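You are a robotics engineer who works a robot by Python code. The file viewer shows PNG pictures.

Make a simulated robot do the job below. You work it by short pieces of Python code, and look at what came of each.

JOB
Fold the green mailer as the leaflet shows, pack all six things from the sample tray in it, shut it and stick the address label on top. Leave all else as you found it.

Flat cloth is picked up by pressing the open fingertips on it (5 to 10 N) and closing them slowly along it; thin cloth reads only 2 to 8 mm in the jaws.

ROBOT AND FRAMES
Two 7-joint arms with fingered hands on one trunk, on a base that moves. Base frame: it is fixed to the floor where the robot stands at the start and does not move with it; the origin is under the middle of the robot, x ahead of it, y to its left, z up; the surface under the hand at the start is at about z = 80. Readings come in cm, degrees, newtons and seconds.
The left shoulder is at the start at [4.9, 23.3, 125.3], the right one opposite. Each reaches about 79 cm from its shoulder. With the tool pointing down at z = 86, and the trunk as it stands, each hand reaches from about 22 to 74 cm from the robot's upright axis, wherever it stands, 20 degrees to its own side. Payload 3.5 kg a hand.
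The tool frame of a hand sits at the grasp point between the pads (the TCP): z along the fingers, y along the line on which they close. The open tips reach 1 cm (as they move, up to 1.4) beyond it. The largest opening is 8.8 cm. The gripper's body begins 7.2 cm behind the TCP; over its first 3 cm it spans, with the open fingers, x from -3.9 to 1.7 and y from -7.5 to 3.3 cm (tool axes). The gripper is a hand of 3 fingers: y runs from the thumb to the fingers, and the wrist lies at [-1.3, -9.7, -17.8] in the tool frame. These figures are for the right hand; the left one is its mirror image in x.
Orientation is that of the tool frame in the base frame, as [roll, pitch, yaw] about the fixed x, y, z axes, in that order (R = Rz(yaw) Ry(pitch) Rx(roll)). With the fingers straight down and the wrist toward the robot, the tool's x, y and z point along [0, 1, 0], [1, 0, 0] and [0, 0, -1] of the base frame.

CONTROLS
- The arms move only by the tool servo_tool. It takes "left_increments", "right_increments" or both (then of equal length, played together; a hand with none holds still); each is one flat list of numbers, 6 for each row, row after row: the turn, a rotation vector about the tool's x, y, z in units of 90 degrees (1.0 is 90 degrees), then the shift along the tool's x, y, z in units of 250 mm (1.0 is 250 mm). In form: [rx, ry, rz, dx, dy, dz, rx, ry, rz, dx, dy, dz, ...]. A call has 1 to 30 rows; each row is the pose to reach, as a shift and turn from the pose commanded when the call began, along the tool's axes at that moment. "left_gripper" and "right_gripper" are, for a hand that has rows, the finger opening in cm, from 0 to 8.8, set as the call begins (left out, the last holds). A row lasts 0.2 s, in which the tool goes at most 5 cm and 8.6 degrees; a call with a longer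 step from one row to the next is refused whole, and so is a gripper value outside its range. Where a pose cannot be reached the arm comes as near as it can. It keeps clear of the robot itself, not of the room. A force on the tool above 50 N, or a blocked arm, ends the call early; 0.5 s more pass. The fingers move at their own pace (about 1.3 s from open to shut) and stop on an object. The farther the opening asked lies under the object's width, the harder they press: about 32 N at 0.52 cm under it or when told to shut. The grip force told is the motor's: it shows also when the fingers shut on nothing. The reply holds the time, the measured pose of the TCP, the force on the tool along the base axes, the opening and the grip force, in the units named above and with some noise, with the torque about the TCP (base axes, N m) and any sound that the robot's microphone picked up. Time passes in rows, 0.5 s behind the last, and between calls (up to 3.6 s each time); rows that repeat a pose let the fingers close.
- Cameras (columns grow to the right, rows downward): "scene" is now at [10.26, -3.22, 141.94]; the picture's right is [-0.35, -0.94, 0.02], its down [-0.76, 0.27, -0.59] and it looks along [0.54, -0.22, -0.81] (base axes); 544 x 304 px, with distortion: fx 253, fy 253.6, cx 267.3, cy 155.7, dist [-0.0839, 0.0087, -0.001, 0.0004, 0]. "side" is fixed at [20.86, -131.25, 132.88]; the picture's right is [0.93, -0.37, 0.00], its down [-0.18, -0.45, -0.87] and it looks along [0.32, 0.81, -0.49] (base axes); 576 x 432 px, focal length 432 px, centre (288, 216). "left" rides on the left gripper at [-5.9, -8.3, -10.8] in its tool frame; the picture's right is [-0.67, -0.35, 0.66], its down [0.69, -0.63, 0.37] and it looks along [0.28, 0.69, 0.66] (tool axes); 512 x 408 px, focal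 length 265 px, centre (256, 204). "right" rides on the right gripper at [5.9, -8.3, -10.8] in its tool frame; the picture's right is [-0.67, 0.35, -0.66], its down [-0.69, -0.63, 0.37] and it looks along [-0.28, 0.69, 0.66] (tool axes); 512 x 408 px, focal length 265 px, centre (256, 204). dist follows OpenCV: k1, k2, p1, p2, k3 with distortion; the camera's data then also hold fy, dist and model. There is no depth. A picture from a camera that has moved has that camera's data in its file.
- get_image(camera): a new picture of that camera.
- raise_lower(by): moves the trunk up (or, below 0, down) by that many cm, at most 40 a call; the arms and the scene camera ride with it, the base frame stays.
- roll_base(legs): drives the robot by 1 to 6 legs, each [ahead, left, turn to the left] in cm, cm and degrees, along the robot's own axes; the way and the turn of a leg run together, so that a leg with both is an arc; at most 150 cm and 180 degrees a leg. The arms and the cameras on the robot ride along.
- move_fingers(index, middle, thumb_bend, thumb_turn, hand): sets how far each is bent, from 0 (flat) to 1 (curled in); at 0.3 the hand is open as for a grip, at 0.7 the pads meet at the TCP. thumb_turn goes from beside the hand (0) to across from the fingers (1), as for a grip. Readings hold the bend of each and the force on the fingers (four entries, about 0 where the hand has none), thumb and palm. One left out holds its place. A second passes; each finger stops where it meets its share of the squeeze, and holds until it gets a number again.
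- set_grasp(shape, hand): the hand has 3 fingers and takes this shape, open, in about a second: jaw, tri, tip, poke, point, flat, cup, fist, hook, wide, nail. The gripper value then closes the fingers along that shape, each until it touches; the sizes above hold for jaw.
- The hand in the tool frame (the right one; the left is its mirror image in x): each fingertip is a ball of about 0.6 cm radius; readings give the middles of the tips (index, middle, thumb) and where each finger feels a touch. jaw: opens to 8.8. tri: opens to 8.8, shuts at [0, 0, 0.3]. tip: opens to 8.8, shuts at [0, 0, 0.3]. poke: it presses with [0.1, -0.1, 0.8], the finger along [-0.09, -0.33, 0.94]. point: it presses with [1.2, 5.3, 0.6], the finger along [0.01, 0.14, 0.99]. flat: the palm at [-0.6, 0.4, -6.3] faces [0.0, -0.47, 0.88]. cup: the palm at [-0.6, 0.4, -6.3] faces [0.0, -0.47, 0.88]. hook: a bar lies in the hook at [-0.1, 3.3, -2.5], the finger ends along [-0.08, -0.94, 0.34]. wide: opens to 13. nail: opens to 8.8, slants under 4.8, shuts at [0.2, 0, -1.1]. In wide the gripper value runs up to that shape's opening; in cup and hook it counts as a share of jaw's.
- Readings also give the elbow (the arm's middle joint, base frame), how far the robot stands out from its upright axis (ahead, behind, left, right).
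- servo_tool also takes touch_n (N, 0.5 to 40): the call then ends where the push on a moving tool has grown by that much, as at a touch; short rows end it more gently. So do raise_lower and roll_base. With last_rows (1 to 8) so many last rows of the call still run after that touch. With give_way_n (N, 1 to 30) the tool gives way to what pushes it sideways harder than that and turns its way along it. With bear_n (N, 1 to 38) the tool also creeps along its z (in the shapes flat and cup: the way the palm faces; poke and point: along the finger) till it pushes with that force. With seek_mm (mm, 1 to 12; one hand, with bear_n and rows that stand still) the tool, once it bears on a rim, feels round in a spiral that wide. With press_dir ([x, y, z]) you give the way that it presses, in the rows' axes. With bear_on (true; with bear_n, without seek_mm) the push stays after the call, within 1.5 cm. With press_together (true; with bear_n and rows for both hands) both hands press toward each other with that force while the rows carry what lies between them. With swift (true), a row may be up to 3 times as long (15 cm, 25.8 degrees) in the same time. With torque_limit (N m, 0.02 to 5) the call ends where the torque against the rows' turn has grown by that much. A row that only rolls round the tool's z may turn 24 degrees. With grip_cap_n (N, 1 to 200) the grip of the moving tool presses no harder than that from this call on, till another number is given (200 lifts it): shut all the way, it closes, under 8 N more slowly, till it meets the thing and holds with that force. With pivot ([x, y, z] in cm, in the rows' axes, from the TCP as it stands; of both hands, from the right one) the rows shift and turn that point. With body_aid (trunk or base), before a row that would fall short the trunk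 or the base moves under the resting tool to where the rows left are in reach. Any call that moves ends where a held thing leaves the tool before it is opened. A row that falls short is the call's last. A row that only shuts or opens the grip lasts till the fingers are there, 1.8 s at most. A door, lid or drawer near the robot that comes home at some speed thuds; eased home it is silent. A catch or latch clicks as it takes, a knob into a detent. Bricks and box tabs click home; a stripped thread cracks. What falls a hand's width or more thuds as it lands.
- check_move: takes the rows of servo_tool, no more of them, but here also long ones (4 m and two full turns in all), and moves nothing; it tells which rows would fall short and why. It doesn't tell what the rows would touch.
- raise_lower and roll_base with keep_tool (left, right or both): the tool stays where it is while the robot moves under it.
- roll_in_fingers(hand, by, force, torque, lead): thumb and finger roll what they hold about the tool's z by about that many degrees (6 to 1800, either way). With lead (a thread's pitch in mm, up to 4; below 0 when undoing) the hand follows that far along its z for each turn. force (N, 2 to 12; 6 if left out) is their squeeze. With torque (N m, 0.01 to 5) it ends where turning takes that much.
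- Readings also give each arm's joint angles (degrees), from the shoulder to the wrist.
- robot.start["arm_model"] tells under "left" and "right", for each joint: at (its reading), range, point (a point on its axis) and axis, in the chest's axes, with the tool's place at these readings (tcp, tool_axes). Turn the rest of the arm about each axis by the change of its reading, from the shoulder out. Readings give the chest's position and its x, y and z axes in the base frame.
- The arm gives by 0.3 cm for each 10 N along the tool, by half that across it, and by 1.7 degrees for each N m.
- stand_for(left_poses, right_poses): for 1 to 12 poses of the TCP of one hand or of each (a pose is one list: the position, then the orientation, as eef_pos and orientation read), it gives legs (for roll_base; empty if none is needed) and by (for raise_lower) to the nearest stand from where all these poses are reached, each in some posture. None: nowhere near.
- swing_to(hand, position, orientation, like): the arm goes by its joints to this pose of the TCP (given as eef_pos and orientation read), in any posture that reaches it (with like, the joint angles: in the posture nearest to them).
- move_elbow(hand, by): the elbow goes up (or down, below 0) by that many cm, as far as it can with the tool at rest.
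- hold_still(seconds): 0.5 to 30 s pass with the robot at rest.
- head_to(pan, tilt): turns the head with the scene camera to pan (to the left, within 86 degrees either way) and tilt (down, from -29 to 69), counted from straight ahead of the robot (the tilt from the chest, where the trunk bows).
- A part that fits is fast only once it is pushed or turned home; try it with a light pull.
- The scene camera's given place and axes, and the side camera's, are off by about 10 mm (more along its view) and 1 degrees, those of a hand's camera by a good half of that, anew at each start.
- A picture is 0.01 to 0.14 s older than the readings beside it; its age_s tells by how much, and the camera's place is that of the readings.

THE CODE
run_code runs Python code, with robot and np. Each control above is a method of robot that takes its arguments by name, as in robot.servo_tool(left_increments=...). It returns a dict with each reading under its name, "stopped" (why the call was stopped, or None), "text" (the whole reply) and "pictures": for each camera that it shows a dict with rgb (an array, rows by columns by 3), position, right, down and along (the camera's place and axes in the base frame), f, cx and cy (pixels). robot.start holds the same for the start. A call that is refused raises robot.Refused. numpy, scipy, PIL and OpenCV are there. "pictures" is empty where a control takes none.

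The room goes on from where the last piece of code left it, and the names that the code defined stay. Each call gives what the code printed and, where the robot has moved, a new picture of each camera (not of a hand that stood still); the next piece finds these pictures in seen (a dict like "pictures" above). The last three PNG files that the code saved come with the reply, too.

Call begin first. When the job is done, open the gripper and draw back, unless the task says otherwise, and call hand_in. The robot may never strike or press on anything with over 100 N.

Request:
begin()

```text
The code runs in /workdir/runs/start0.
time_s: 0.0
left_eef_pos: [46.66, -3.74, 109.81]
left_orientation: [-179.9, -0.1, 90.0]
left_contact_force: [-0.2, -0.8, -0.7]
left_moment: [0.0, 0.02, -0.01]
left_grip_width: 8.74
left_finger_force: 0.0
left_shape: jaw
left_bend: [0.3, 0.3, 0.3, 0.97]
left_finger forces: [0.0, 0.0, 0.0, 0.0, 0.0, 0.0]
left_fingertips: [[-0.45, 4.89, 0.2], [0.89, 4.9, 0.29], [0.06, -5.03, 0.04]]
left_joint angles: [104.6, 32.3, -83.7, 103.3, 95.2, -98.1, 126.9]
left_elbow: [34.0, 25.65, 132.51]
right_eef_pos: [30.6, -38.89, 104.9]
right_orientation: [-179.9, 0.0, 89.9]
right_contact_force: [-0.4, -0.8, 0.8]
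right_moment: [0.02, 0.01, 0.01]
right_grip_width: 8.71
right_finger_force: 0.1
right_shape: jaw
right_bend: [0.3, 0.3, 0.3, 0.97]
right_finger forces: [0.1, 0.1, 0.0, 0.0, 0.0, 0.0]
right_fingertips: [[0.57, 4.87, 0.16], [-0.95, 5.02, 0.25], [0.01, -5.04, 0.08]]
right_joint angles: [11.4, 141.6, -42.0, 143.9, 27.3, -15.4, 109.5]
right_elbow: [3.52, -44.22, 145.65]
trunk travel left (down, up): [-30.7, 14.8]
robot x, y, heading: [-0.27, -0.33, -0.1]
stands out: [53.0, 23.0, 31.8, 51.7]
chest position: [-0.91, -0.19, 123.06]
chest axes: [[0.9981, 0.0001, -0.0615], [0.0, 1.0, 0.0013], [0.0615, -0.0013, 0.9981]]
head pan, tilt: [-20.7, 50.7]
at 0 s; pictures: scene, right, left, side
```

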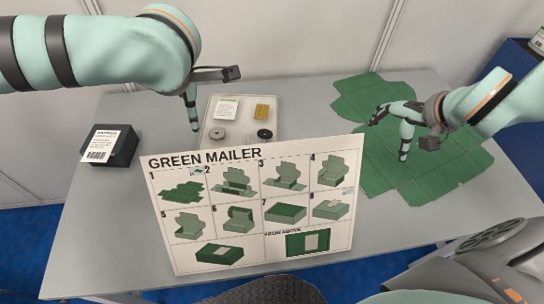

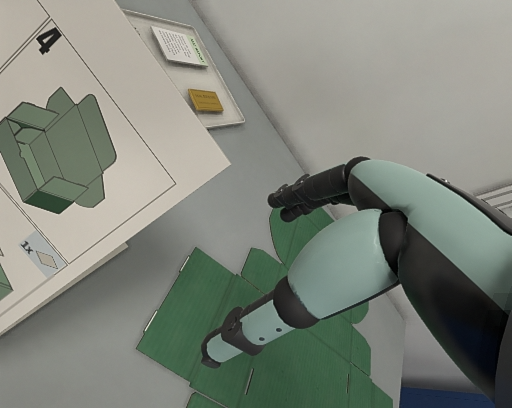

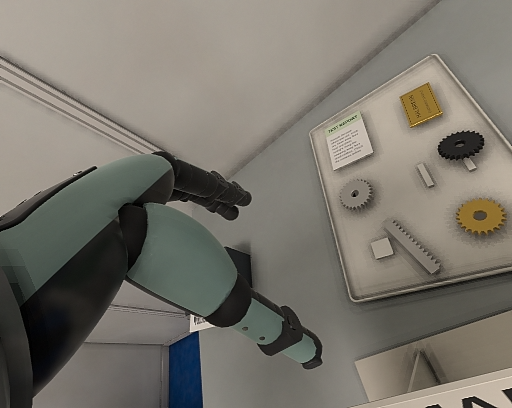

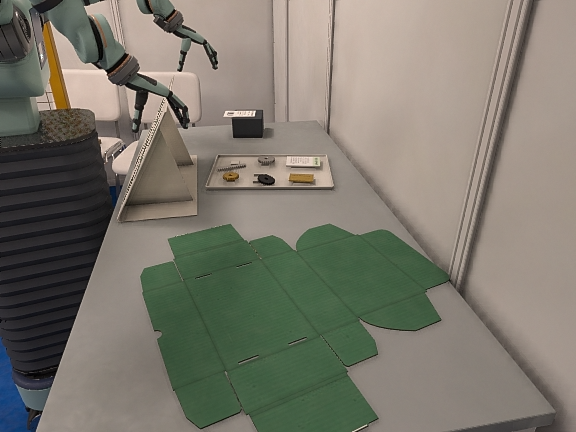

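```python
import numpy as np, cv2, os
from PIL import Image
print(os.getcwd())
st=robot.start
print(st.keys())
for k,v in st['pictures'].items():
    print(k,{a:(b if a!='rgb' else b.shape) for a,b in v.items()})
print(st['arm_model'])
def up(img,name,s=3,box=None):
    im=Image.fromarray(img)
    if box: im=im.crop(box)
    im=im.resize((int(im.width*s),int(im.height*s)),Image.LANCZOS); im.save(name)
up(st['pictures']['scene']['rgb'],'a.png',6,(130,125,380,285))
up(st['pictures']['side']['rgb'],'b.png',3,(100,90,576,432))
```

```text
/workdir/runs/start0
dict_keys(['stopped', 'text', 'time_s', 'left_eef_pos', 'left_orientation', 'left_contact_force', 'left_moment', 'left_grip_width', 'left_finger_force', 'left_shape', 'left_bend', 'left_finger forces', 'left_fingertips', 'left_joint angles', 'left_elbow', 'right_eef_pos', 'right_orientation', 'right_contact_force', 'right_moment', 'right_grip_width', 'right_finger_force', 'right_shape', 'right_bend', 'right_finger forces', 'right_fingertips', 'right_joint angles', 'right_elbow', 'trunk travel left (down, up)', 'robot x, y, heading', 'stands out', 'chest position', 'chest axes', 'head pan, tilt', 'pictures', 'arm_model'])
scene {'position': array([ 10.26,  -3.22, 141.94]), 'right': array([-0.352 , -0.9358,  0.0204]), 'down': array([-0.7615,  0.2737, -0.5876]), 'along': array([ 0.5443, -0.2224, -0.8089]), 'f': 253.0, 'cx': 267.3, 'cy': 155.7, 'fy': 253.6, 'dist': array([-0.0839,  0.0087, -0.001 ,  0.0004,  0.    ]), 'model': 'radial', 'age_s': 0.03, 'rgb': (304, 544, 3)}
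right {'position': array([ 22.34, -33.1 , 115.79]), 'right': array([ 0.3511, -0.6697,  0.6545]), 'down': array([-0.629 , -0.6864, -0.3648]), 'along': array([ 0.6936, -0.2836, -0.6622]), 'f': 265.4, 'cx': 256.0, 'cy': 204.0, 'age_s': 0.018, 'rgb': (408, 512, 3)}
left {'position': array([ 38.29,  -9.72, 120.57]), 'right': array([-0.3507, -0.6689, -0.6555]), 'down': array([-0.6295,  0.6866, -0.3638]), 'along': array([ 0.6933,  0.285 , -0.6618]), 'f': 265.4, 'cx': 256.0, 'cy': 204.0, 'age_s': 0.015, 'rgb': (408, 512, 3)}
side {'position': array([  20.86, -131.25,  132.88]), 'right': array([ 0.9292, -0.3697,  0.    ]), 'down': array([-0.1806, -0.4538, -0.8726]), 'along': array([ 0.3226,  0.8108, -0.4884]), 'f': 432.0, 'cx': 288.0, 'cy': 216.0, 'age_s': 0.042, 'rgb': (432, 576, 3)}
{'left': {'at': [104.6, 32.33, -83.66, 103.31, 95.18, -98.12, 126.92], 'range': [[-66.0, 170.0], [-23.0, 147.0], [-147.0, 147.0], [2.0, 144.0], [-164.0, 164.0], [-164.0, 164.0], [-172.0, 172.0]], 'point': [[3.76, 17.47, 0.09], [5.69, 23.47, 2.46], [14.12, 25.08, 5.27], [34.44, 26.04, 11.49], [37.24, 16.91, 10.59], [37.29, -2.2, 6.98], [40.87, -2.2, 2.81]], 'axis': [[0.0005, -0.9557, -0.2942], [-0.2538, -0.2847, 0.9244], [-0.9335, -0.178, -0.3112], [0.2802, 0.179, -0.9431], [-0.0026, 0.9826, 0.1857], [-0.8511, 0.5202, -0.0712], [-0.6504, 0.0015, 0.7596]], 'slides': [False, False, False, False, False, False, False], 'tcp': [48.07, -3.5, -10.16], 'tool_axes': [[0.0001, 1.0, -0.0018], [0.9981, 0.0, 0.0623], [0.0623, -0.0018, -0.9981]]}, 'right': {'at': [11.41, 141.64, -41.96, 143.94, 27.26, -15.45, 109.47], 'range': [[-66.0, 170.0], [-23.0, 147.0], [-147.0, 147.0], [2.0, 144.0], [-164.0, 164.0], [-164.0, 164.0], [-172.0, 172.0]], 'point': [[3.76, -17.14, 0.13], [4.15, -23.86, 0.18], [3.13, -29.49, 7.17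], [3.16, -44.0, 22.73], [10.28, -44.14, 16.3], [21.65, -39.82, 1.14], [25.23, -39.83, -3.03]], 'axis': [[-0.0006, -0.9549, 0.2968], [-0.9799, -0.0586, -0.1907], [-0.1134, -0.6228, 0.7741], [0.533, 0.6194, 0.5764], [0.5852, 0.2221, -0.7799], [0.9454, 0.2892, 0.1504], [0.6501, -0.0005, -0.7598]], 'slides': [False, False, False, False, False, False, False], 'tcp': [32.42, -38.57, -16.0], 'tool_axes': [[-0.0005, 1.0, -0.0011], [0.9981, 0.0006, 0.0619], [0.0619, -0.001, -0.9981]]}}
at 0 s; pictures: a.png, b.png
```

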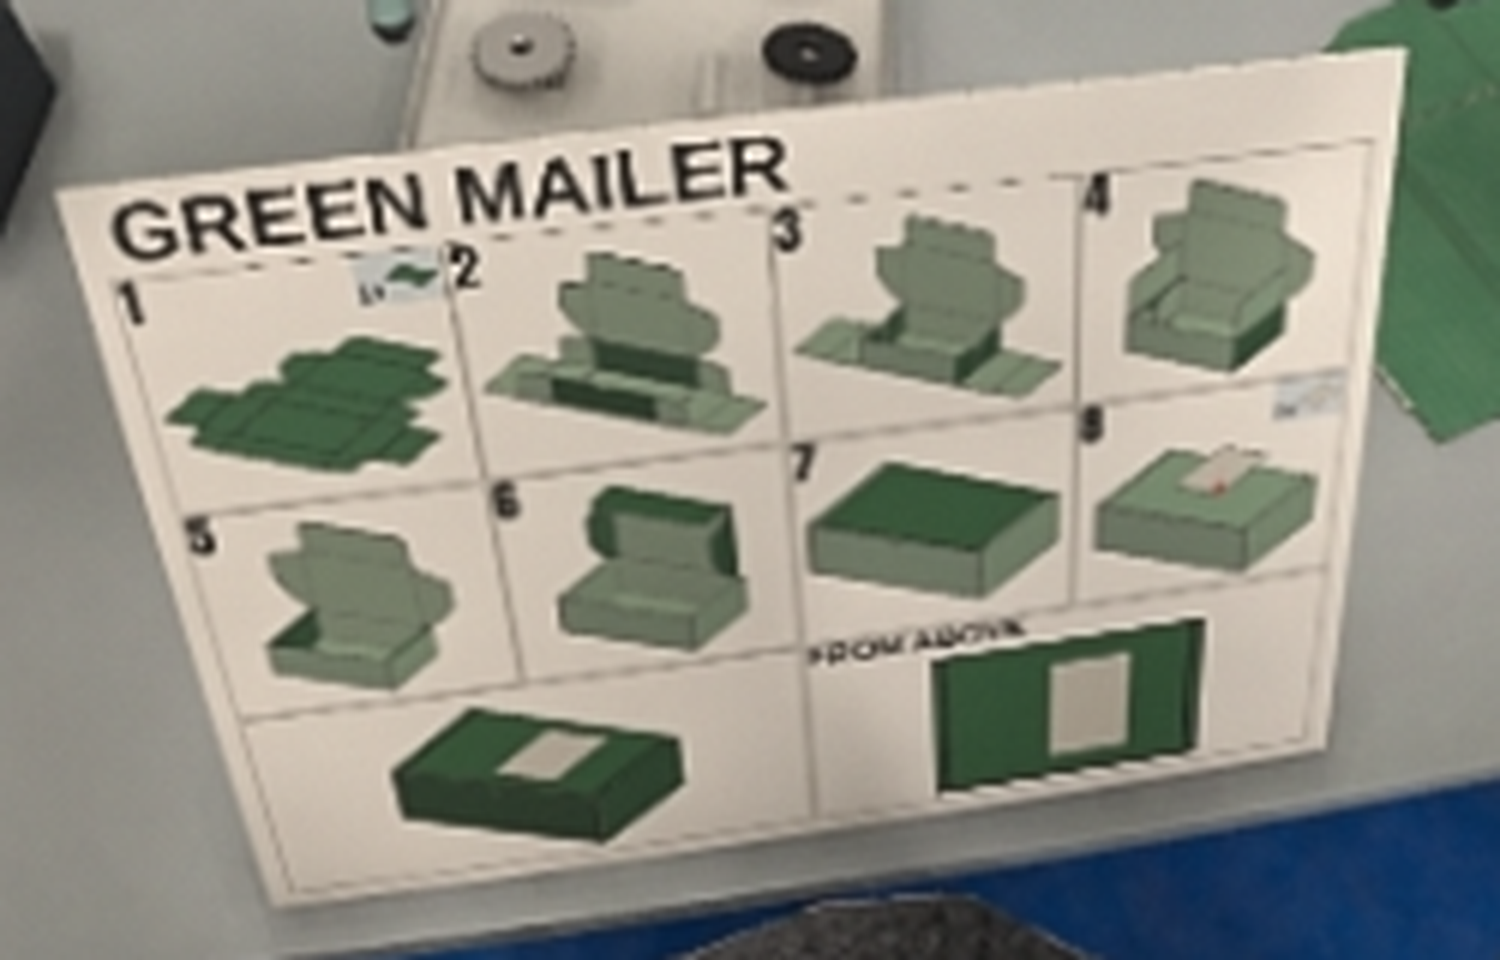

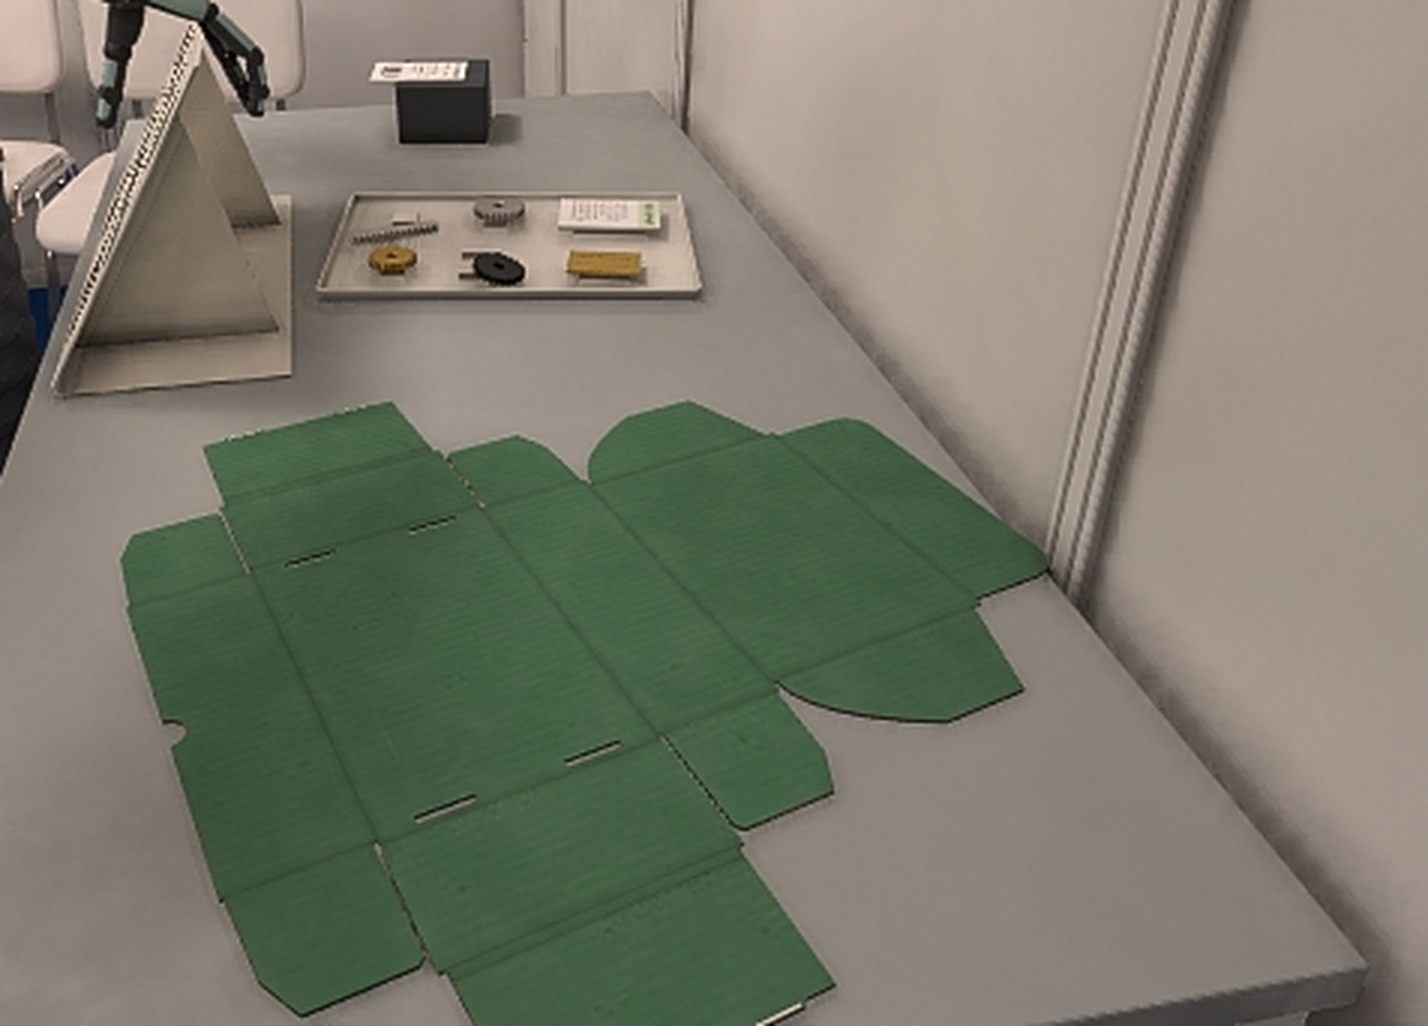

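```python
from scipy.spatial.transform import Rotation as Rot
from PIL import ImageDraw
np.set_printoptions(precision=2,suppress=True,linewidth=150)
def camR(c): return np.array([c['right'],c['down'],c['along']],float)
def proj(c,P):
    P=np.asarray(P,float); q=(P-np.asarray(c['position']))@camR(c).T
    x=q[...,0]/q[...,2]; y=q[...,1]/q[...,2]
    if c.get('dist') is not None:
        k1,k2,p1,p2,k3=c['dist']; r2=x*x+y*y; d=1+k1*r2+k2*r2*r2+k3*r2**3
        x,y=x*d+2*p1*x*y+p2*(r2+2*x*x), y*d+p1*(r2+2*y*y)+2*p2*x*y
    u=np.stack([c['f']*x+c['cx'],c.get('fy',c['f'])*y+c['cy']],-1)
    u[q[...,2]<=0]=-1e4
    return u
def ray(c,uv):
    x=(uv[0]-c['cx'])/c['f']; y=(uv[1]-c['cy'])/c.get('fy',c['f'])
    if c.get('dist') is not None:
        p=cv2.undistortPoints(np.array([[[x,y]]],float),np.eye(3),np.array(c['dist'],float))[0,0]; x,y=p
    d=np.array([x,y,1.0])@camR(c); return d/np.linalg.norm(d)
def onz(c,uv,z=80):
    d=ray(c,uv); o=np.asarray(c['position']); return o+d*(z-o[2])/d[2]
def tri(obs):
    A=np.zeros((3,3));b=np.zeros(3)
    for c,uv in obs:
        d=ray(c,uv);M=np.eye(3)-np.outer(d,d);A+=M;b+=M@np.asarray(c['position'])
    P=np.linalg.solve(A,b)
    return P,[np.linalg.norm(np.cross(P-np.asarray(c['position']),ray(c,uv))) for c,uv in obs]
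def top(c,x0,x1,y0,y1,z=80,s=10,name=None,grid=10):
    # up = +x, left = +y
    H=int((x1-x0)*s);W=int((y1-y0)*s)
    X=x1-(np.arange(H)+.5)/s;Y=y1-(np.arange(W)+.5)/s
    P=np.stack([*np.meshgrid(X,Y,indexing='ij'),np.full((H,W),z)],-1)
    u=proj(c,P).astype(np.float32)
    im=cv2.remap(c['rgb'],u[...,0],u[...,1],cv2.INTER_CUBIC)
    if grid:
        for gx in np.arange(np.ceil(x0/grid)*grid,x1,grid):
            for gy in np.arange(np.ceil(y0/grid)*grid,y1,grid):
                p=(int((y1-gy)*s),int((x1-gx)*s)); cv2.drawMarker(im,p,(255,0,0),cv2.MARKER_CROSS,7,1)
            cv2.putText(im,'%g'%gx,(2,int((x1-gx)*s)),0,0.45,(255,255,0),1)
        for gy in np.arange(np.ceil(y0/grid)*grid,y1,grid):
            cv2.putText(im,'%g'%gy,(int((y1-gy)*s)-10,12),0,0.45,(255,255,0),1)
    if name: Image.fromarray(im).save(name)
    return im
P0=st['pictures']
top(P0['side'],10,100,-105,55,80,9,'a.png');top(P0['scene'],10,100,-105,55,80,9,'b.png')
up(P0['left']['rgb'],'c.png',5,(295,45,512,310))
```

```text
at 0 s; pictures: a.png, b.png, c.png
```

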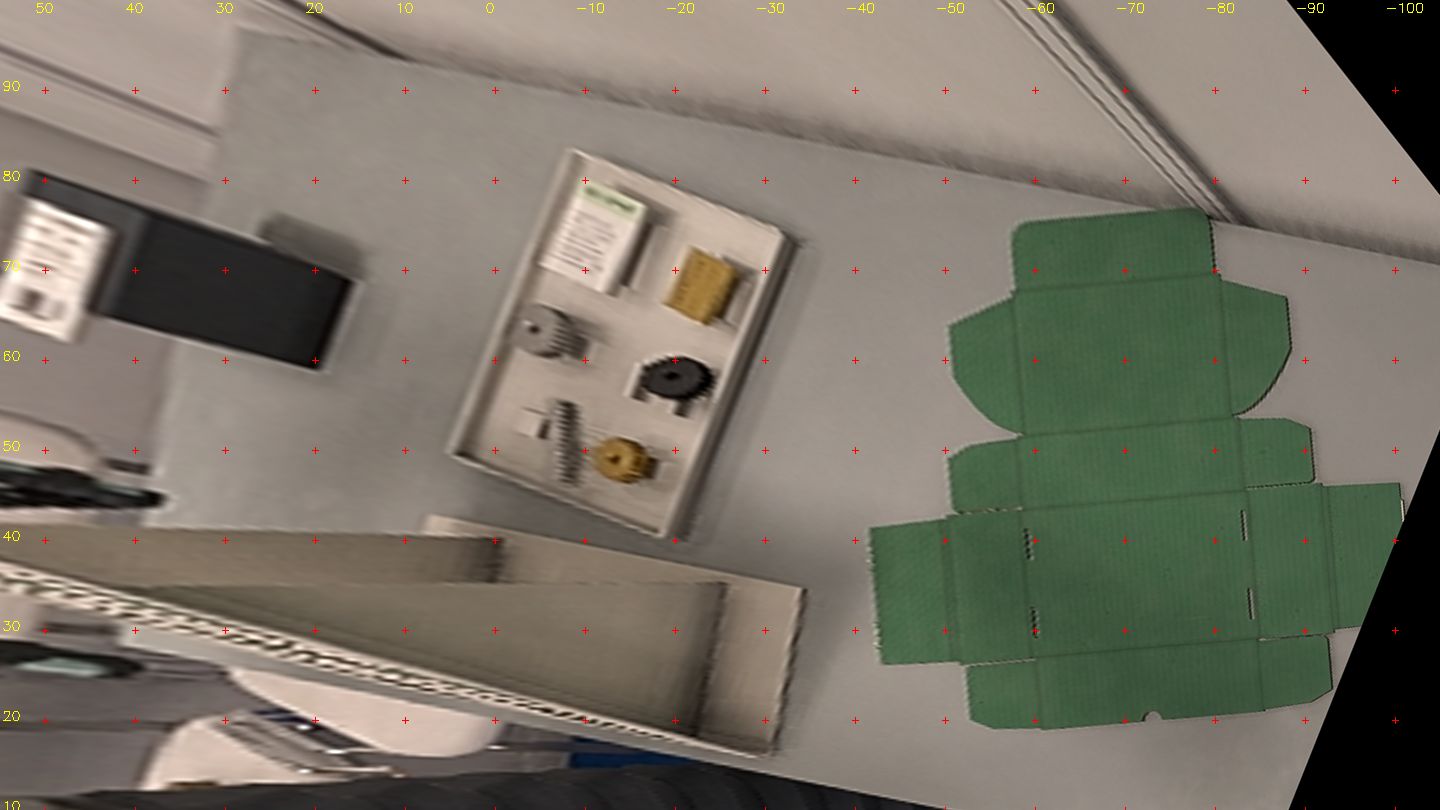

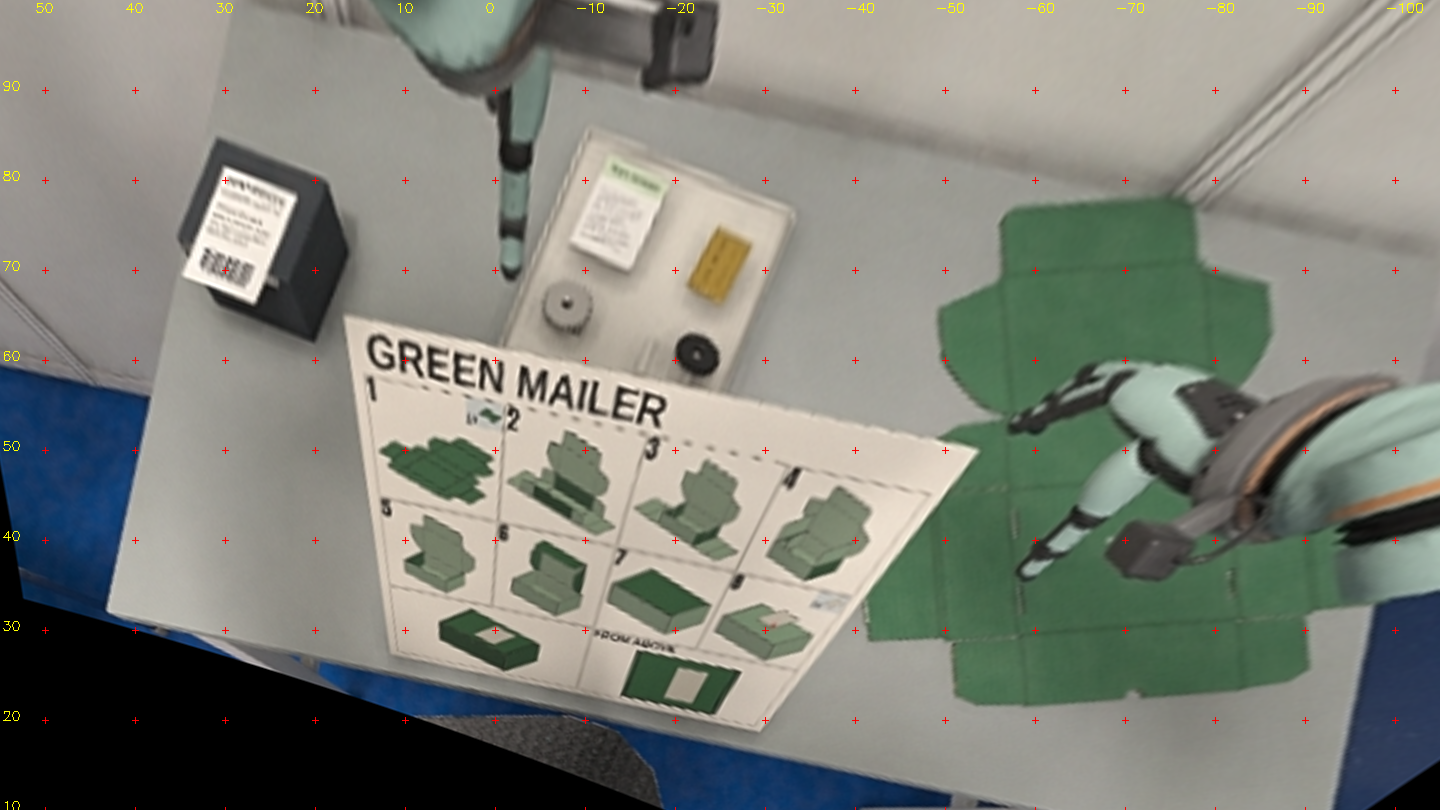

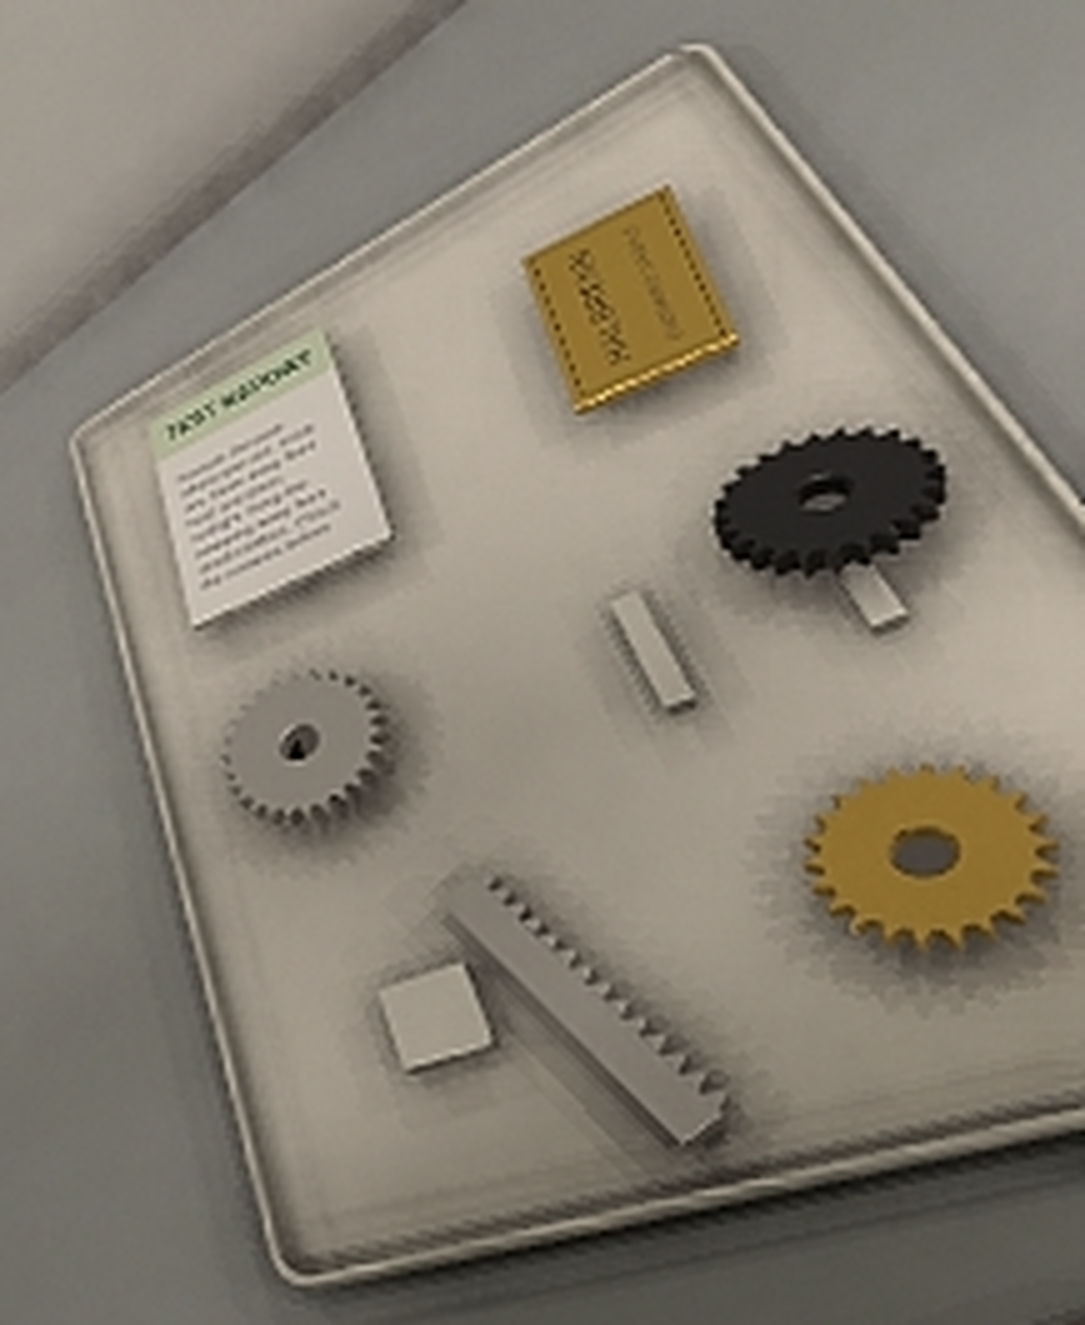

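```python
S={'last':robot.start}
def keep(r):
    if r is not None and 'left_eef_pos' in r: S['last']=r
    return r
def pose(h,r=None):
    r=r or S['last']; return np.array(r[h+'_eef_pos'],float), Rot.from_euler('xyz',r[h+'_orientation'],degrees=True).as_matrix()
def eul(R): return Rot.from_matrix(R).as_euler('xyz',degrees=True)
def Rax(ax,deg):
    ax=np.array(ax,float); return Rot.from_rotvec(ax/np.linalg.norm(ax)*np.radians(deg)).as_matrix()
def Rz(d): return Rax([0,0,1],d)
DOWN=np.array([[0,1,0],[1,0,0],[0,0,-1.]])
def ang(Ra,Rb): return np.degrees(Rot.from_matrix(Ra.T@Rb).magnitude())
def show(r=None,hs=('left','right')):
    r=r or S['last']
    for h in hs:
        print(h[0].upper(),'p',r[h+'_eef_pos'],'o',r[h+'_orientation'],'F',r[h+'_contact_force'],'w',r[h+'_grip_width'],'gf',r[h+'_finger_force'],'j',[int(x) for x in r[h+'_joint angles']])
    ex=[l for l in r['text'].split('\n') if not l.startswith(('left_','right_','time_s','trunk travel','robot x','stands out','chest ','head pan'))]
    if ex: print('  >>',' | '.join(ex)[:600])
    if r.get('stopped'): print('STOPPED',r['stopped'])
def interp(starts,ways,step=2.5,dstep=6):
    # starts: {h:(p,R)}, ways: {h:[(p,R),...]} equal length -> {h:[(p,R)...]}
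    out={h:[] for h in ways}; cur=dict(starts); n=len(next(iter(ways.values())))
    for i in range(n):
        k=1
        for h in ways:
            p,R=ways[h][i]; p0,R0=cur[h]
            k=max(k,int(np.ceil(np.linalg.norm(np.array(p)-p0)/step-1e-6)),int(np.ceil(ang(R0,R)/dstep-1e-6)))
        for h in ways:
            p,R=ways[h][i]; p=np.array(p,float); p0,R0=cur[h]; rv=Rot.from_matrix(R0.T@R).as_rotvec()
            for j in range(1,k+1): out[h].append((p0+(p-p0)*j/k,R0@Rot.from_rotvec(rv*j/k).as_matrix()))
            cur[h]=(p,R)
    return out
def rows(p0,R0,poses):
    o=[]
    for p,R in poses: o+=list(Rot.from_matrix(R0.T@R).as_rotvec()/(np.pi/2))+list(R0.T@(p-p0)/25.)
    return [float(x) for x in o]
def go(left=None,right=None,step=2.5,dstep=6,lg=None,rg=None,hold=0,quiet=False,**kw):
    ways={}
    for h,w in (('left',left),('right',right)):
        if w is None: continue
        if isinstance(w,tuple): w=[w]
        ww=[];Rc=pose(h)[1]
        for p,R in w:
            R=Rc if R is None else R; Rc=R; ww.append((np.array(p,float),R))
        ways[h]=ww
    n=max(len(w) for w in ways.values())
    for h in ways: ways[h]=ways[h]+[ways[h][-1]]*(n-len(ways[h]))
    path=interp({h:pose(h) for h in ways},ways,step,dstep)
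    for h in path: path[h]+= [path[h][-1]]*hold
    N=len(next(iter(path.values())))
    for i in range(0,N,30):
        a={}
        for h in path: a[h+'_increments']=rows(*pose(h),path[h][i:i+30])
        if i==0:
            if lg is not None: a['left_gripper']=lg
            if rg is not None: a['right_gripper']=rg
        r=keep(robot.servo_tool(**a,**kw))
        if r['stopped']: break
        if any(np.linalg.norm(pose(h)[0]-path[h][min(i+29,N-1)][0])>1.5 for h in path) and 'bear_n' not in kw: print('!! fell short'); break
    if not quiet: show(r,tuple(path))
    return r
def call(name,quiet=False,**kw):
    r=keep(getattr(robot,name)(**kw))
    if not quiet: show(r)
    return r
def pic(c):
    r=robot.get_image(camera=c); keep(r); return r['pictures'][c]
def chk(h,ways):
    p0,R0=pose(h); r=robot.check_move(**{h+'_increments':rows(p0,R0,[(np.array(p,float),R) for p,R in ways])}); return r['text']
r=call('raise_lower',by=10)
r=call('roll_base',legs=[[-25,0,0]])
print(r['text'])
```

```text
L p [46.71, -3.84, 119.63] o [-179.8, -0.2, 90.1] F [0.0, 0.0, 0.2] w 8.74 gf 0.1 j [105, 31, -89, 99, 94, -89, 122]
R p [30.62, -39.02, 114.85] o [179.8, -0.1, 89.9] F [0.1, 0.0, 0.4] w 8.72 gf 0.1 j [12, 133, -40, 141, 50, -22, 87]
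L p [21.53, -3.74, 119.98] o [180.0, -0.2, 90.1] F [-0.2, 1.3, -0.8] w 8.74 gf 0.0 j [105, 31, -89, 99, 94, -89, 122]
R p [5.57, -38.78, 114.95] o [179.9, -0.1, 90.0] F [0.5, -0.6, 0.2] w 8.72 gf 0.0 j [11, 133, -39, 141, 51, -22, 86]
time_s: 4.1
left_eef_pos: [21.53, -3.74, 119.98]
left_orientation: [180.0, -0.2, 90.1]
left_contact_force: [-0.2, 1.3, -0.8]
left_moment: [0.01, 0.01, 0.0]
left_grip_width: 8.74
left_finger_force: 0.0
left_shape: jaw
left_bend: [0.3, 0.3, 0.3, 0.97]
left_finger forces: [0.0, 0.0, 0.0, 0.1, 0.0, 0.0]
left_fingertips: [[-0.45, 4.89, 0.2], [0.89, 4.9, 0.29], [0.06, -5.03, 0.04]]
left_joint angles: [105.9, 31.1, -89.6, 99.7, 94.8, -89.6, 122.8]
left_elbow: [7.41, 25.06, 144.9]
right_eef_pos: [5.57, -38.78, 114.95]
right_orientation: [179.9, -0.1, 90.0]
right_contact_force: [0.5, -0.6, 0.2]
right_moment: [0.02, 0.04, -0.01]
right_grip_width: 8.72
right_finger_force: 0.0
right_shape: jaw
right_bend: [0.3, 0.3, 0.3, 0.97]
right_finger forces: [0.1, 0.0, 0.1, 0.0, 0.0, 0.0]
right_fingertips: [[0.57, 4.87, 0.16], [-0.95, 5.02, 0.25], [0.01, -5.04, 0.08]]
right_joint angles: [11.9, 133.7, -39.8, 141.4, 51.4, -22.0, 86.9]
right_elbow: [-23.3, -46.96, 153.12]
trunk travel left (down, up): [-40.7, 4.8]
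robot x, y, heading: [-25.17, 0.03, 0.3]
stands out: [52.7, 24.8, 31.5, 54.7]
chest position: [-27.7, -0.25, 133.24]
chest axes: [[1.0, 0.0018, -0.0061], [-0.0018, 1.0, 0.0014], [0.0061, -0.0013, 1.0]]
head pan, tilt: [-20.7, 50.7]
at 4 s; pictures: scene, right, left, side
```

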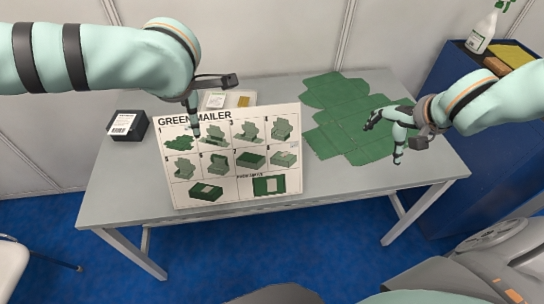

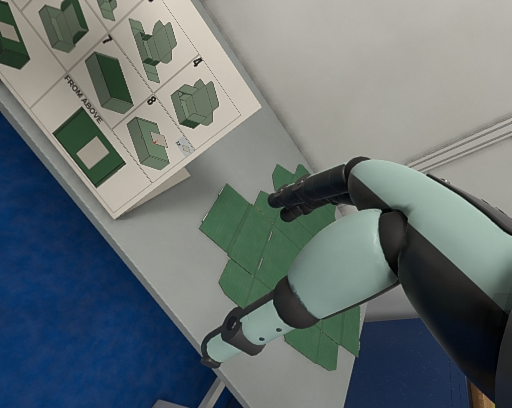

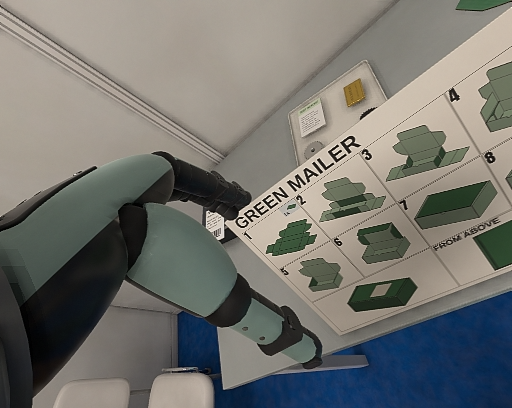

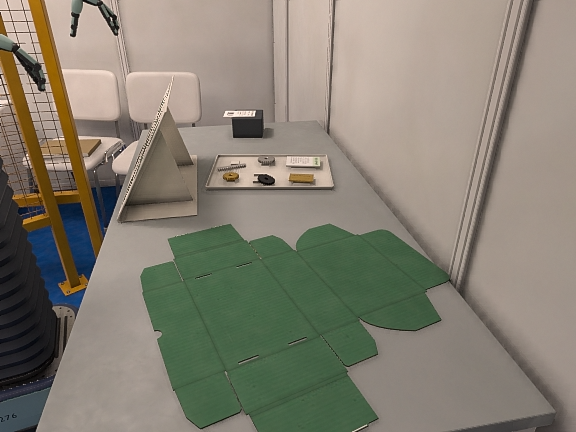

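```python
c0=P0['scene'];c1=seen['scene']
LC=[]
for a,b in [((139.5,156.5),(152,116)),((364.5,133),(299,102)),((351,250),(302,193)),((175.5,276),(175,209))]:
    P,e=tri([(c0,a),(c1,b)]);print(P,e);LC.append(P)
print(tri([(c0,(351,250)),(P0['side'],(118,221))]), tri([(c0,(364.5,133)),(P0['side'],(166,98))]))
print(tri([(c0,(364.5,133)),(P0['right'],(231,163))]))
r=go(left=([13,0,103],DOWN))
```

```text
[ 41.52   8.23 106.53] [np.float64(0.14705712410549523), np.float64(0.14705712410549568)]
[ 32.5  -31.71 106.83] [np.float64(0.16776119504267561), np.float64(0.1677611950426718)]
[ 18.33 -29.    80.76] [np.float64(0.13609020509528155), np.float64(0.13609020509530123)]
[27.11 11.37 80.45] [np.float64(0.038262666267939366), np.float64(0.03826266626793361)]
(array([ 17.26, -29.63,  79.79]), [np.float64(1.224430614154138), np.float64(1.2244306141541372)]) (array([ 31.48, -30.45, 108.62]), [np.float64(0.002085974154774716), np.float64(0.0020859741547669037)])
(array([ 35.01, -34.82, 103.97]), [np.float64(0.5547828818663034), np.float64(0.5547828818662937)])
L p [13.23, 0.19, 102.96] o [-179.8, -0.2, 90.3] F [0.7, 0.2, 0.8] w 8.74 gf 0.0 j [90, 26, -104, 115, 70, -92, 149]
  >> left joints allow a turn about the tool's z of: [210.0, -20.0]
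at 7 s; pictures: scene, right, left, side
```

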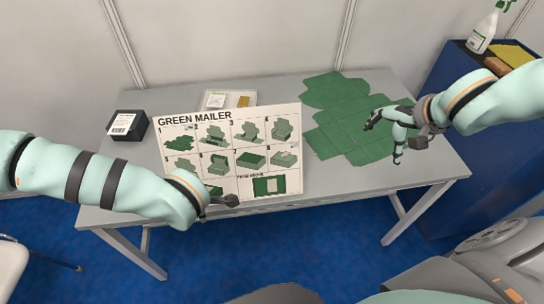

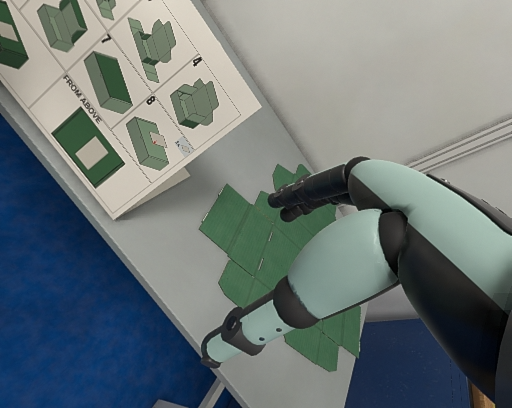

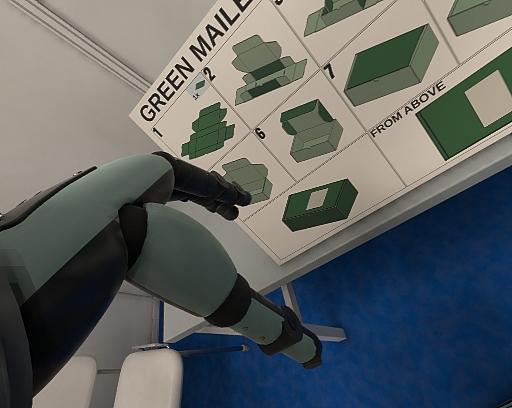

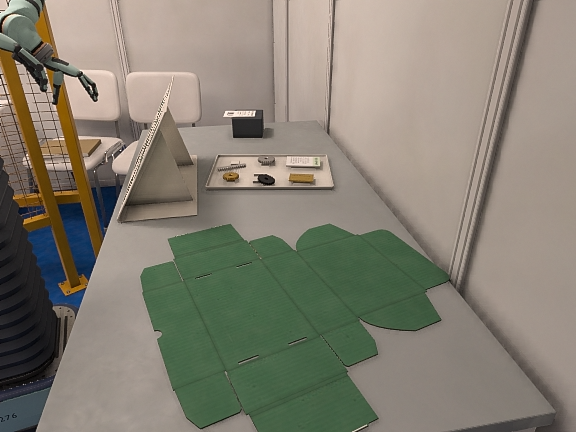

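```python
def plane(c,O,U,V,w,h,s):
    U=np.array(U,float);V=np.array(V,float)
    a=(np.arange(int(w*s))+.5)/s;b=(np.arange(int(h*s))+.5)/s
    P=np.array(O)+a[None,:,None]*U+b[:,None,None]*V
    u=proj(c,P).astype(np.float32); return cv2.remap(c['rgb'],u[...,0],u[...,1],cv2.INTER_CUBIC)
def unit(v): v=np.array(v,float); return v/np.linalg.norm(v)
U=unit(LC[1]-LC[0]);V=unit(LC[3]-LC[0])
ims=[]
for p in ([25,5,108],[21,-13,108],[14,-14,99]):
    r=go(left=(p,DOWN),quiet=True); ims.append(plane(r['pictures']['left'],LC[0]-U-V,U,V,44,33,30))
for n,i in zip('abc',ims): Image.fromarray(i).save(n+'.png')
show()
```

```text
Traceback (most recent call last):
  File "code5", line 11, in <module>
    r=go(left=(p,DOWN),quiet=True); ims.append(plane(r['pictures']['left'],LC[0]-U-V,U,V,44,33,30))
                                                     ~~~~~~~~~~~~~^^^^^^^^
KeyError: 'left'
at 9 s; pictures: scene, left, side
```

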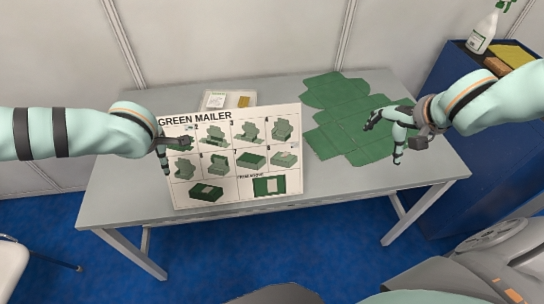

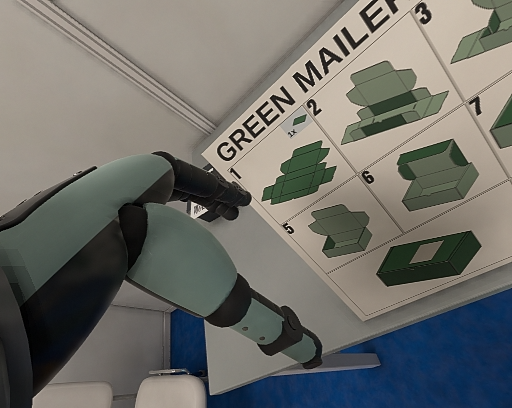

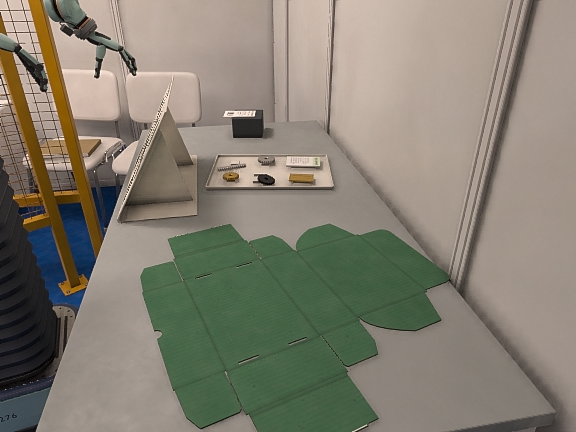

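```python
ims=[plane(seen['left'],LC[0]-U-V,U,V,44,33,28)]
for p in ([21,-12,108],):
    r=go(left=(p,DOWN),quiet=True); ims.append(plane(pic('left'),LC[0]-U-V,U,V,44,33,28))
for n,i in zip('abc',ims): Image.fromarray(i).save(n+'.png')
show()
```

```text
L p [21.0, -12.0, 108.1] o [-179.7, 0.1, 90.1] F [-0.2, 0.5, -0.8] w 8.74 gf 0.0 j [97, 9, -95, 82, 83, -84, 127]
R p [6.0, -38.74, 114.91] o [180.0, -0.1, 90.2] F [0.0, -0.4, -0.8] w 8.72 gf 0.0 j [11, 134, -39, 141, 51, -21, 86]
  >> left joints allow a turn about the tool's z of: [130.0, -50.0]
at 11 s; pictures: scene, left, side, a.png, b.png
```

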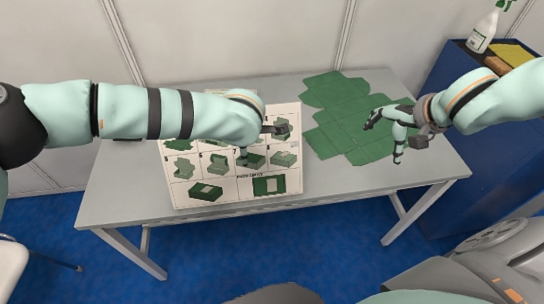

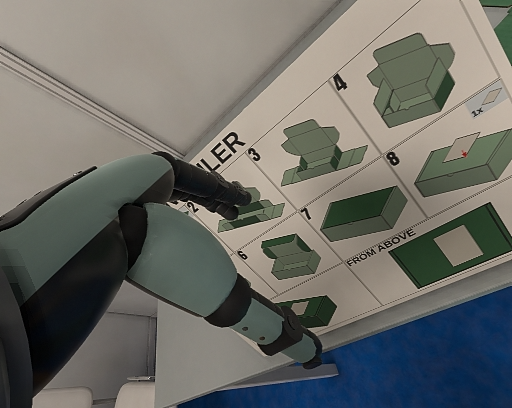

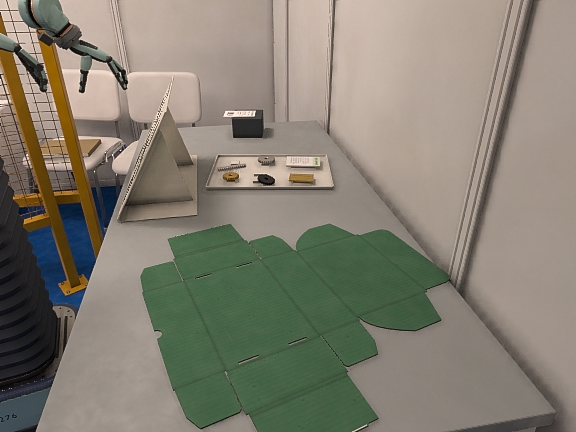

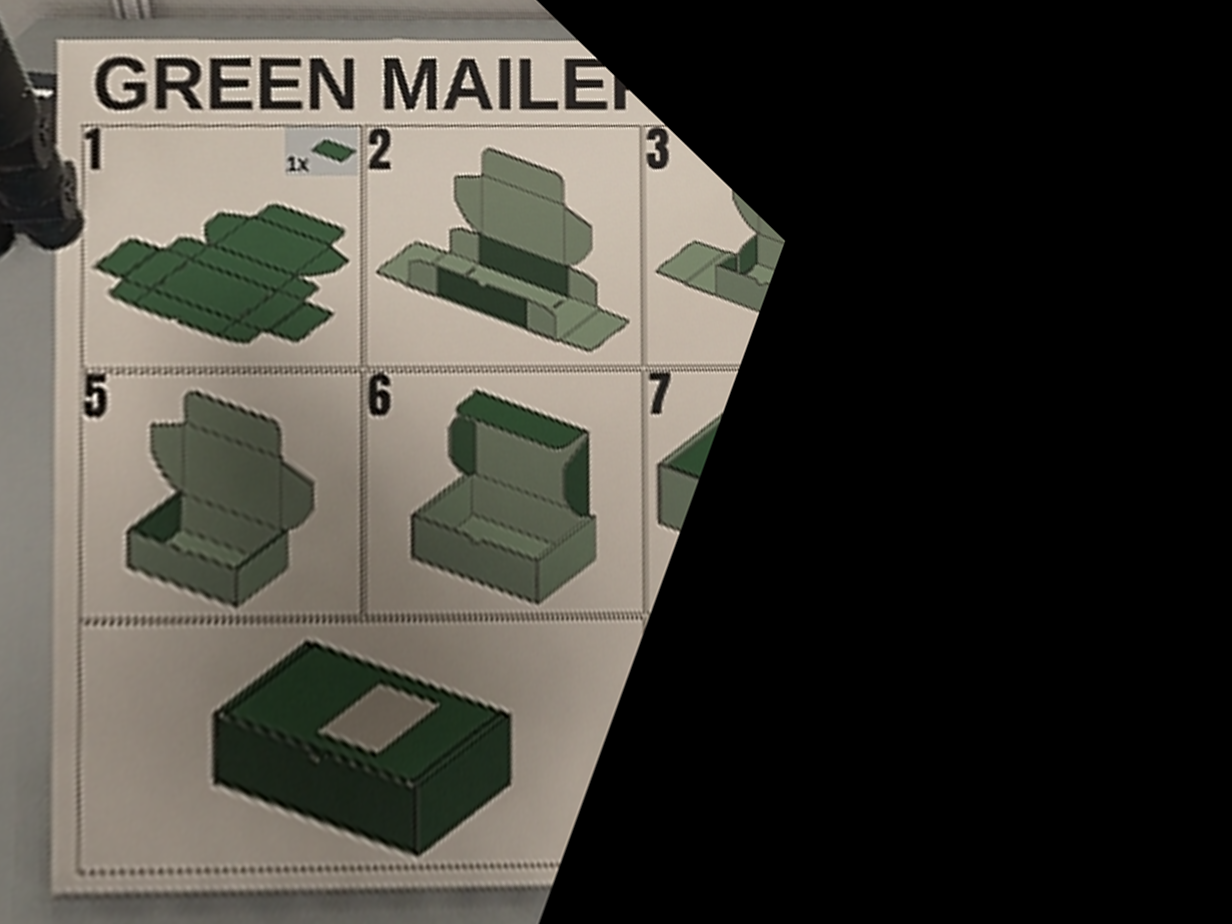

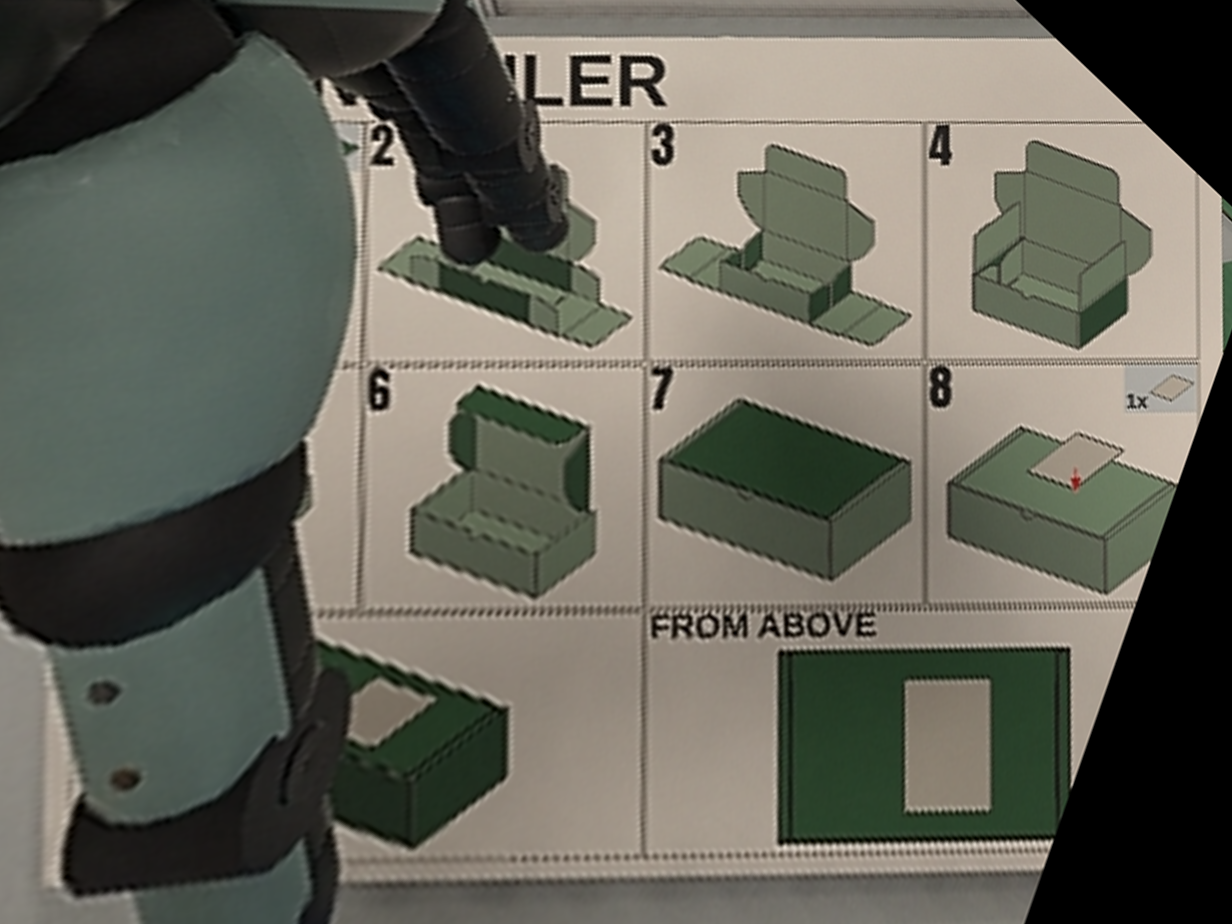

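```python
go(left=([15,15,118],DOWN),quiet=True)
for i in range(6):
    r=call('hold_still',quiet=True,seconds=0.5); print(r['left_eef_pos'],r['right_eef_pos'],r['right_orientation'],r['robot x, y, heading'],r['chest position'],r['right_contact_force'])
go(right=([15,-15,116],DOWN))
call('head_to',pan=-70,tilt=35)
up(pic('scene')['rgb'],'a.png',2)
call('head_to',pan=-40,tilt=45,quiet=True)
```

```text
[15.21, 14.96, 117.94] [6.0, -38.69, 114.9] [180.0, -0.1, 90.2] [-25.15, 0.03, 0.3] [-27.39, -0.04, 133.41] [0.5, 0.6, -0.3]
[15.2, 14.96, 117.95] [5.91, -38.79, 114.91] [180.0, -0.1, 90.2] [-25.15, 0.03, 0.3] [-27.39, -0.03, 133.41] [0.1, 0.1, 0.6]
[15.21, 14.95, 117.94] [5.92, -38.8, 114.9] [-179.9, -0.1, 90.2] [-25.14, 0.03, 0.3] [-27.38, -0.04, 133.41] [-0.2, 0.5, -0.1]
[15.21, 14.95, 117.94] [5.92, -38.8, 114.9] [-179.9, -0.1, 90.2] [-25.14, 0.03, 0.3] [-27.39, -0.04, 133.41] [-0.6, -0.5, -0.2]
[15.21, 14.95, 117.94] [5.92, -38.8, 114.9] [180.0, -0.1, 90.2] [-25.14, 0.03, 0.3] [-27.39, -0.04, 133.41] [0.4, 0.4, 0.2]
[15.21, 14.95, 117.94] [5.92, -38.8, 114.9] [180.0, -0.1, 90.2] [-25.14, 0.03, 0.3] [-27.39, -0.04, 133.41] [-0.2, -0.4, 0.0]
R p [14.88, -14.93, 116.02] o [180.0, 0.0, 90.2] F [-0.5, -0.4, -0.3] w 8.78 gf 0.0 j [48, 49, -39, 134, 91, -133, 119]
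  >> right joints allow a turn about the tool's z of: [30.0, -150.0]
L p [15.13, 15.13, 117.92] o [179.9, 0.4, 90.1] F [-0.2, 0.2, -0.6] w 8.74 gf 0.0 j [102, 68, -97, 135, 82, -81, 121]
R p [14.86, -14.95, 116.02] o [180.0, 0.0, 90.2] F [-0.3, 0.0, -0.2] w 8.78 gf 0.0 j [48, 49, -39, 134, 91, -133, 119]
at 24 s; pictures: scene, right, left, side, a.png
```

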